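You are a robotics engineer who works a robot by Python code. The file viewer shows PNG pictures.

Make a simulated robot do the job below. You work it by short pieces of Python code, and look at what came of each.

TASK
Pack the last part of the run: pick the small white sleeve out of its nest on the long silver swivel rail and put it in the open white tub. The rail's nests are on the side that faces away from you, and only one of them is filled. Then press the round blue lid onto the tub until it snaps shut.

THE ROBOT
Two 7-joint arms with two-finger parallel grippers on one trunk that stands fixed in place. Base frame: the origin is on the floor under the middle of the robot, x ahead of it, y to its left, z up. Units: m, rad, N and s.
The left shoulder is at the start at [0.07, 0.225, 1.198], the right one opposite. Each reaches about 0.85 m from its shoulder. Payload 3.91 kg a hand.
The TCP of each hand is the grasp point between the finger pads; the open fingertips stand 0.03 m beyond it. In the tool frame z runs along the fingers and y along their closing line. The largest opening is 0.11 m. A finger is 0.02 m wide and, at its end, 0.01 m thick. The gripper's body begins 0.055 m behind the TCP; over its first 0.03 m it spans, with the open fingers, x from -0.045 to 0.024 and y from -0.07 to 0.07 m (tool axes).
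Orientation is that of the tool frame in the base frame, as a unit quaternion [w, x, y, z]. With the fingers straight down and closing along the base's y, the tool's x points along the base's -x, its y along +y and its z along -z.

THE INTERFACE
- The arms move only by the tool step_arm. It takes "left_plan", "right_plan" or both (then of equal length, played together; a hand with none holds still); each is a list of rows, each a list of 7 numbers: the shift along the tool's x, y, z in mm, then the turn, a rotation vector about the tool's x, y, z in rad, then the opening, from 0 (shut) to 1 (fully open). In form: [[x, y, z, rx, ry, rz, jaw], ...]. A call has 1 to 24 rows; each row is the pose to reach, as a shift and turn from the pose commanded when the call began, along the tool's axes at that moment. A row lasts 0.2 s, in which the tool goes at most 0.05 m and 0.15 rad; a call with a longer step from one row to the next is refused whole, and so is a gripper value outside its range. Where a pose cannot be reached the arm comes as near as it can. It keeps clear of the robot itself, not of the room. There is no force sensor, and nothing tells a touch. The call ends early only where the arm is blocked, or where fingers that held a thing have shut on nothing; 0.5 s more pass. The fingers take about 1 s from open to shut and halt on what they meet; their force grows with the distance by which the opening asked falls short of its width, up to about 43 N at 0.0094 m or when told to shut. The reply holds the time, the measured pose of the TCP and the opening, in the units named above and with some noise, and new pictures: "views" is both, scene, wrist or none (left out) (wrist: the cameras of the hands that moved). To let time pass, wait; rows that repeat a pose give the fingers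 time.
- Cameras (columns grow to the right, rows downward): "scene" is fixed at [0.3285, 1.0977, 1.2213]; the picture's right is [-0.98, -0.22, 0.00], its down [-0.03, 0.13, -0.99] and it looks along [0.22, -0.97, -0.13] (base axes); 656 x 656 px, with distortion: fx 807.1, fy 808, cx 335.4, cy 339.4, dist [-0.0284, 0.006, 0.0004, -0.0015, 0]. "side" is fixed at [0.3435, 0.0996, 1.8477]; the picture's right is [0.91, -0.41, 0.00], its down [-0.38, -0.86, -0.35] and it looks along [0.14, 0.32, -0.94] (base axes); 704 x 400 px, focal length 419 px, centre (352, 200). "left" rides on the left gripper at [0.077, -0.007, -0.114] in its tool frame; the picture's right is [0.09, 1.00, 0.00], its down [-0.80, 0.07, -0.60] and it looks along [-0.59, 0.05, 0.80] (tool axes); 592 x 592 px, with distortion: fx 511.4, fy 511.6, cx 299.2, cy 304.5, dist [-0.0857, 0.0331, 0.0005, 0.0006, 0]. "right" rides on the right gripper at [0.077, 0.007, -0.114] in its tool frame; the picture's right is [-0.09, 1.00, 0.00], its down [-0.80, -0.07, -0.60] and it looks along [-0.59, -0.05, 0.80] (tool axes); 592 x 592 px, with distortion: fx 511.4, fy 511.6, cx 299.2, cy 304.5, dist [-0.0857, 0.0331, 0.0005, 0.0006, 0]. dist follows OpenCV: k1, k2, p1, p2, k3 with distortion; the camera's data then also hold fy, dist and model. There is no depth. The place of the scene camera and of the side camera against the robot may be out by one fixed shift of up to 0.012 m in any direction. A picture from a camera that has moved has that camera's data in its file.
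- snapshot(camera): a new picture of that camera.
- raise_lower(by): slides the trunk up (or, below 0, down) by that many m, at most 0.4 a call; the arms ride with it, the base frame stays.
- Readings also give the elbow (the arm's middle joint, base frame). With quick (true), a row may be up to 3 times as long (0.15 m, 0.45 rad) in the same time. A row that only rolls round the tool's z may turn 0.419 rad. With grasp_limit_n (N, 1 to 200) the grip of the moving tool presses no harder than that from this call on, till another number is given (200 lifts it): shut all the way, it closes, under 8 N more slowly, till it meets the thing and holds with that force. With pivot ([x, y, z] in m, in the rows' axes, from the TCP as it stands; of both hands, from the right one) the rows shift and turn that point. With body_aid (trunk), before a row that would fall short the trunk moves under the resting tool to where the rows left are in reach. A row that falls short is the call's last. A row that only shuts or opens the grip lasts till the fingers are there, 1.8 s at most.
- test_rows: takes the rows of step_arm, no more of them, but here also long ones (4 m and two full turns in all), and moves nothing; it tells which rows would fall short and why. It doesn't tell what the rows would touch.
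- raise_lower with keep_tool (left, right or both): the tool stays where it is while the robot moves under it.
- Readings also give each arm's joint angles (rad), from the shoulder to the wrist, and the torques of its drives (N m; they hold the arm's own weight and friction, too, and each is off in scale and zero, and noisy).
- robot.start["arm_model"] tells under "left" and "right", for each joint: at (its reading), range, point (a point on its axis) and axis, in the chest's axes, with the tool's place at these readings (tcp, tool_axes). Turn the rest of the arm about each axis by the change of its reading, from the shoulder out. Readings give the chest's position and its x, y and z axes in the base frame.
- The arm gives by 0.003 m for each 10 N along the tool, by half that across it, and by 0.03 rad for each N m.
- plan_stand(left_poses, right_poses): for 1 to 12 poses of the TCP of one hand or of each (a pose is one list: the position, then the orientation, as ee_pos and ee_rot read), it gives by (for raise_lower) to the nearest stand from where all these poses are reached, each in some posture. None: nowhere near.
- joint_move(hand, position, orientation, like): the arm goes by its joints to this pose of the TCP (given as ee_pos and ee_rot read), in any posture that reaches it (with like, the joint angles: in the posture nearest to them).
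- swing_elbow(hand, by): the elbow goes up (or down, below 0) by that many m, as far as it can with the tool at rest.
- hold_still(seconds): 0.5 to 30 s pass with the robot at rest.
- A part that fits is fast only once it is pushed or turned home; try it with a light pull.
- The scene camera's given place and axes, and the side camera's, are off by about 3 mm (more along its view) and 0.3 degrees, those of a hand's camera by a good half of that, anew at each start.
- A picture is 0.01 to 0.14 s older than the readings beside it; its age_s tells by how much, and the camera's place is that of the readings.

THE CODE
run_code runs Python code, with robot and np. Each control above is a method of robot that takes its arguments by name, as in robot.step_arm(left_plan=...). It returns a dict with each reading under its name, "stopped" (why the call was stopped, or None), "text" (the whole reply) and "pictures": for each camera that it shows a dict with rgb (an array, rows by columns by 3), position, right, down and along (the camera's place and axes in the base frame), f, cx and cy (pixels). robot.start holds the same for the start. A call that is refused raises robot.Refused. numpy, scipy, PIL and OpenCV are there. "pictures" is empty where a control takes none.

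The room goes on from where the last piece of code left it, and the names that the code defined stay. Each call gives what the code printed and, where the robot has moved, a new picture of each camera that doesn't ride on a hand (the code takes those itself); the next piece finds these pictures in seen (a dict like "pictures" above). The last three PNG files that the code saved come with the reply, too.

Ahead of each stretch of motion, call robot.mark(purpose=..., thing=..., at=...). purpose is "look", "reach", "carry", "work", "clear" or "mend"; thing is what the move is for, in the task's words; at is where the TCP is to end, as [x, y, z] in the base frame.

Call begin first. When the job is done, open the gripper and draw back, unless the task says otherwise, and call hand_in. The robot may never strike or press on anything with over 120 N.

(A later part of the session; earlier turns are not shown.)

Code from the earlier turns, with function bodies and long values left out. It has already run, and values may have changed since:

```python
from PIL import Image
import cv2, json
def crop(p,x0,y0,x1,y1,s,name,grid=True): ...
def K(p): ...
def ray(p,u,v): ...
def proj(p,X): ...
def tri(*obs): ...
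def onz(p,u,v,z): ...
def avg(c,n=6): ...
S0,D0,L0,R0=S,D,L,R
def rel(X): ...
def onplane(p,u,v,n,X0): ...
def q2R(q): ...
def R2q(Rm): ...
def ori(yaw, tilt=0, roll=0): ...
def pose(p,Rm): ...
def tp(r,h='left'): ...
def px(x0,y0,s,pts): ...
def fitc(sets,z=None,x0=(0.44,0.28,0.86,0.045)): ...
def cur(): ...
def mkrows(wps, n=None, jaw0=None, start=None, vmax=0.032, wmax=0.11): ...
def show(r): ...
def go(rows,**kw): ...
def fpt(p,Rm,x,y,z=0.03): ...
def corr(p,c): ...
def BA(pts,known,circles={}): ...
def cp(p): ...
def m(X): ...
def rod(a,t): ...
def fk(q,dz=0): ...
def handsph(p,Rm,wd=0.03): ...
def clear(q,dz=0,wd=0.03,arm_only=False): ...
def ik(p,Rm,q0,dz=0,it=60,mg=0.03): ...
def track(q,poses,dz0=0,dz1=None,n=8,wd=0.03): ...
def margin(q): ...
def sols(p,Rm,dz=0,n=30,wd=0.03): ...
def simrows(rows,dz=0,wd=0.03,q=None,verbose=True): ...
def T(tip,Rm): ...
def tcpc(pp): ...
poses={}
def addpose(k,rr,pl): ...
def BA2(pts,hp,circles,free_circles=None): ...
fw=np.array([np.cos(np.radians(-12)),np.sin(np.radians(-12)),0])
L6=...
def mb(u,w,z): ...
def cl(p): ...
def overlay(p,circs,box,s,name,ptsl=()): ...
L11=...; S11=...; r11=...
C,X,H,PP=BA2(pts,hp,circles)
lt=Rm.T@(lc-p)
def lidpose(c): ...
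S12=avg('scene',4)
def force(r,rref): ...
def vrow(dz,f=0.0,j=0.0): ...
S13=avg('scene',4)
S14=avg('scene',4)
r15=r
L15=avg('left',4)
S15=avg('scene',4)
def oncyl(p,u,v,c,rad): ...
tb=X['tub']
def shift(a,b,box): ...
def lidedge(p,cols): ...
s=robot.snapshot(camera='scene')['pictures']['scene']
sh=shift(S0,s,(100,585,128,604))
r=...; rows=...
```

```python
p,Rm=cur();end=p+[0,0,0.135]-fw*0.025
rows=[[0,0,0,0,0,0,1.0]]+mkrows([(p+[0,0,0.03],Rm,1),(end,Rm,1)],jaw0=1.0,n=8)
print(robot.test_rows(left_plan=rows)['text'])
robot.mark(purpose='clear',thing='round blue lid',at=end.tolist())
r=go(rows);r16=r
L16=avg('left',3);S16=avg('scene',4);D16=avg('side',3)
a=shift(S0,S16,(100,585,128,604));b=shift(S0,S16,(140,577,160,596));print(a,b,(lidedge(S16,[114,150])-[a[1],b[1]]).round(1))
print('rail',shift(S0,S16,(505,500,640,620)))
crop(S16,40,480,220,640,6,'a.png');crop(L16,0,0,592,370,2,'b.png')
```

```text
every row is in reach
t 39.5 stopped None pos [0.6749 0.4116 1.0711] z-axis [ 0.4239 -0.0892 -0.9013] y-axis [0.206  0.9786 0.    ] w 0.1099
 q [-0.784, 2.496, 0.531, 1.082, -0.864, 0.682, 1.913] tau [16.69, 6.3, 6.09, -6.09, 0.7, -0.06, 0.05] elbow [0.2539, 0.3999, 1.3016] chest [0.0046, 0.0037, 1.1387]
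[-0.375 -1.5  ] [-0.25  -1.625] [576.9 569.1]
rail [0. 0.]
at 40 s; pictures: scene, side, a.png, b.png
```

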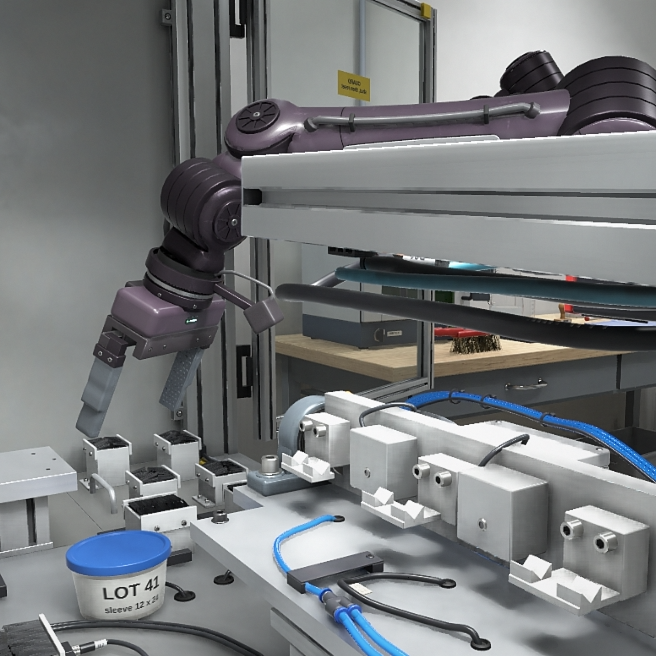

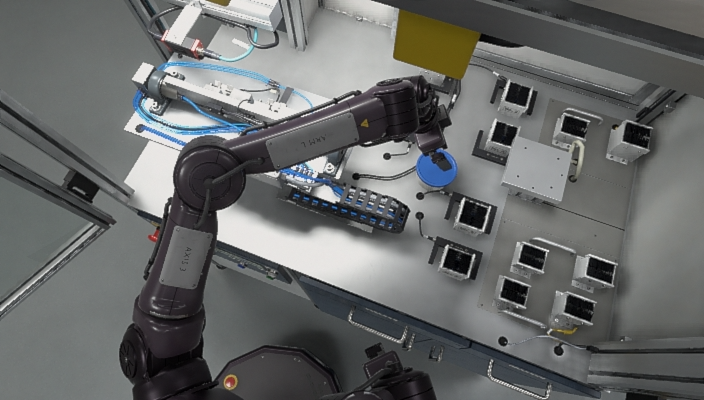

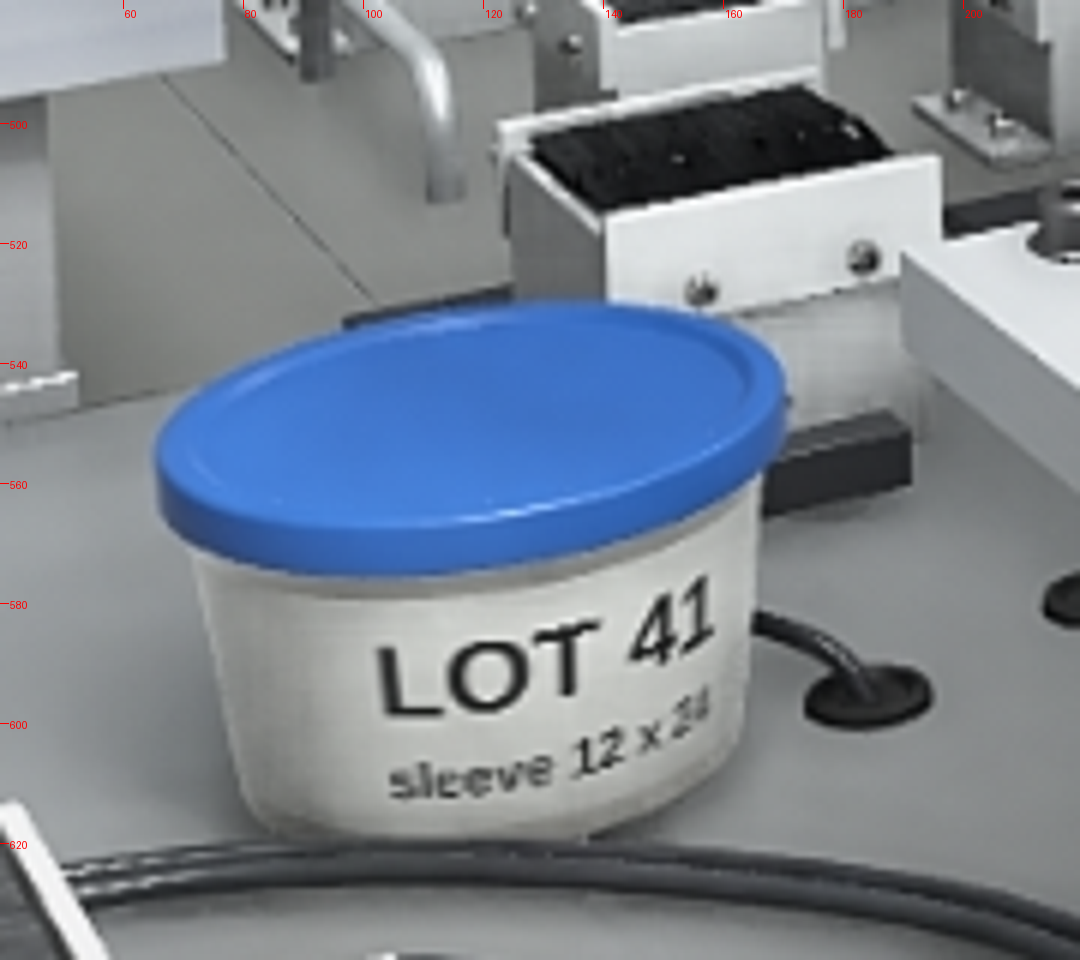

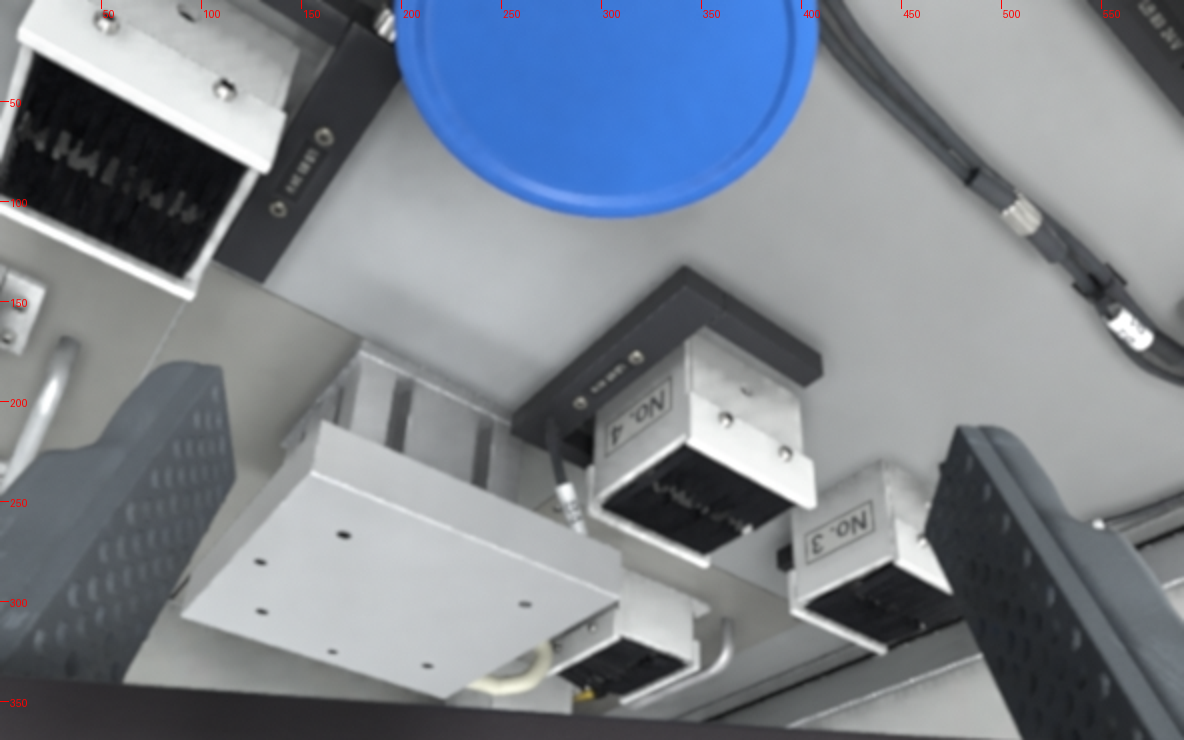

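```python
def lidedge2(p,cols):
    out=[]
    for x in cols:
        c=p['rgb'][500:600,x].astype(float);b=c[:,2]-c[:,0];i=np.where(b>50)[0].max()
        red=c[:,0];lo=red[i-3:i-1].mean();hi=red[i+2:i+4].mean()
        out.append(500+i+2.5-np.clip((red[i-2:i+3]-lo)/(hi-lo),0,1).sum())
    return np.mean(out)
for n,s in [(12,S12),(13,S13),(14,S14),(15,S15),(16,S16),(17,avg('scene',8))]:
    a=shift(S0,s,(100,585,140,604));b=shift(S0,s,(102,598,150,616))
    print(n,a,b,round(lidedge2(s,range(100,118))-(a[1]+b[1])/2,2))
ims=[crop(s,60,530,180,625,6,'t.png') for s in (S12,S14,S15,S16)]
o=Image.new('RGB',(1440,1140))
for i,im in enumerate(ims): o.paste(im,((i%2)*720,(i//2)*570))
o.save('t.png')
```

```text
12 [ 0.25  -0.375] [ 0.    -0.375] 576.32
13 [-0.25   0.875] [-0.25   0.875] 577.32
14 [-0.625  0.875] [-0.625  0.875] 577.34
15 [ 0.625 -5.75 ] [ 0.625 -5.75 ] 577.43
16 [-0.375 -1.625] [ 0.    -1.375] 577.0
17 [-0.375 -1.625] [ 0.    -1.375] 577.0
at 40 s; pictures: t.png
```

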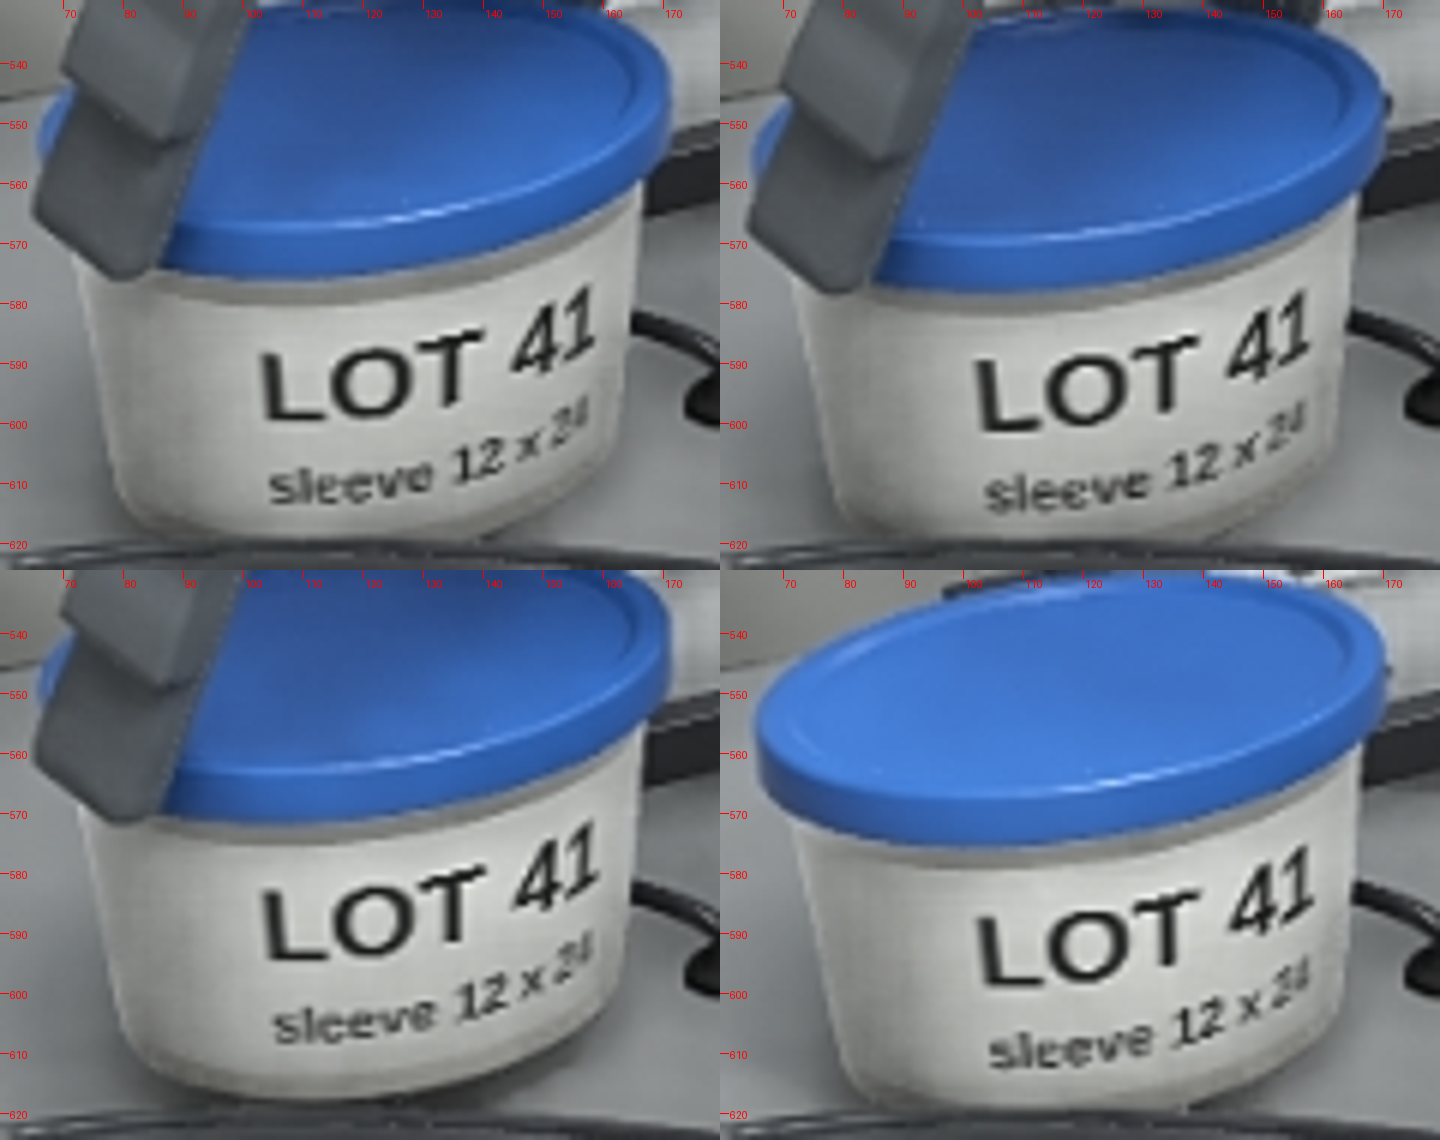

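Request:
hand_in()

```text
Handed in.
```

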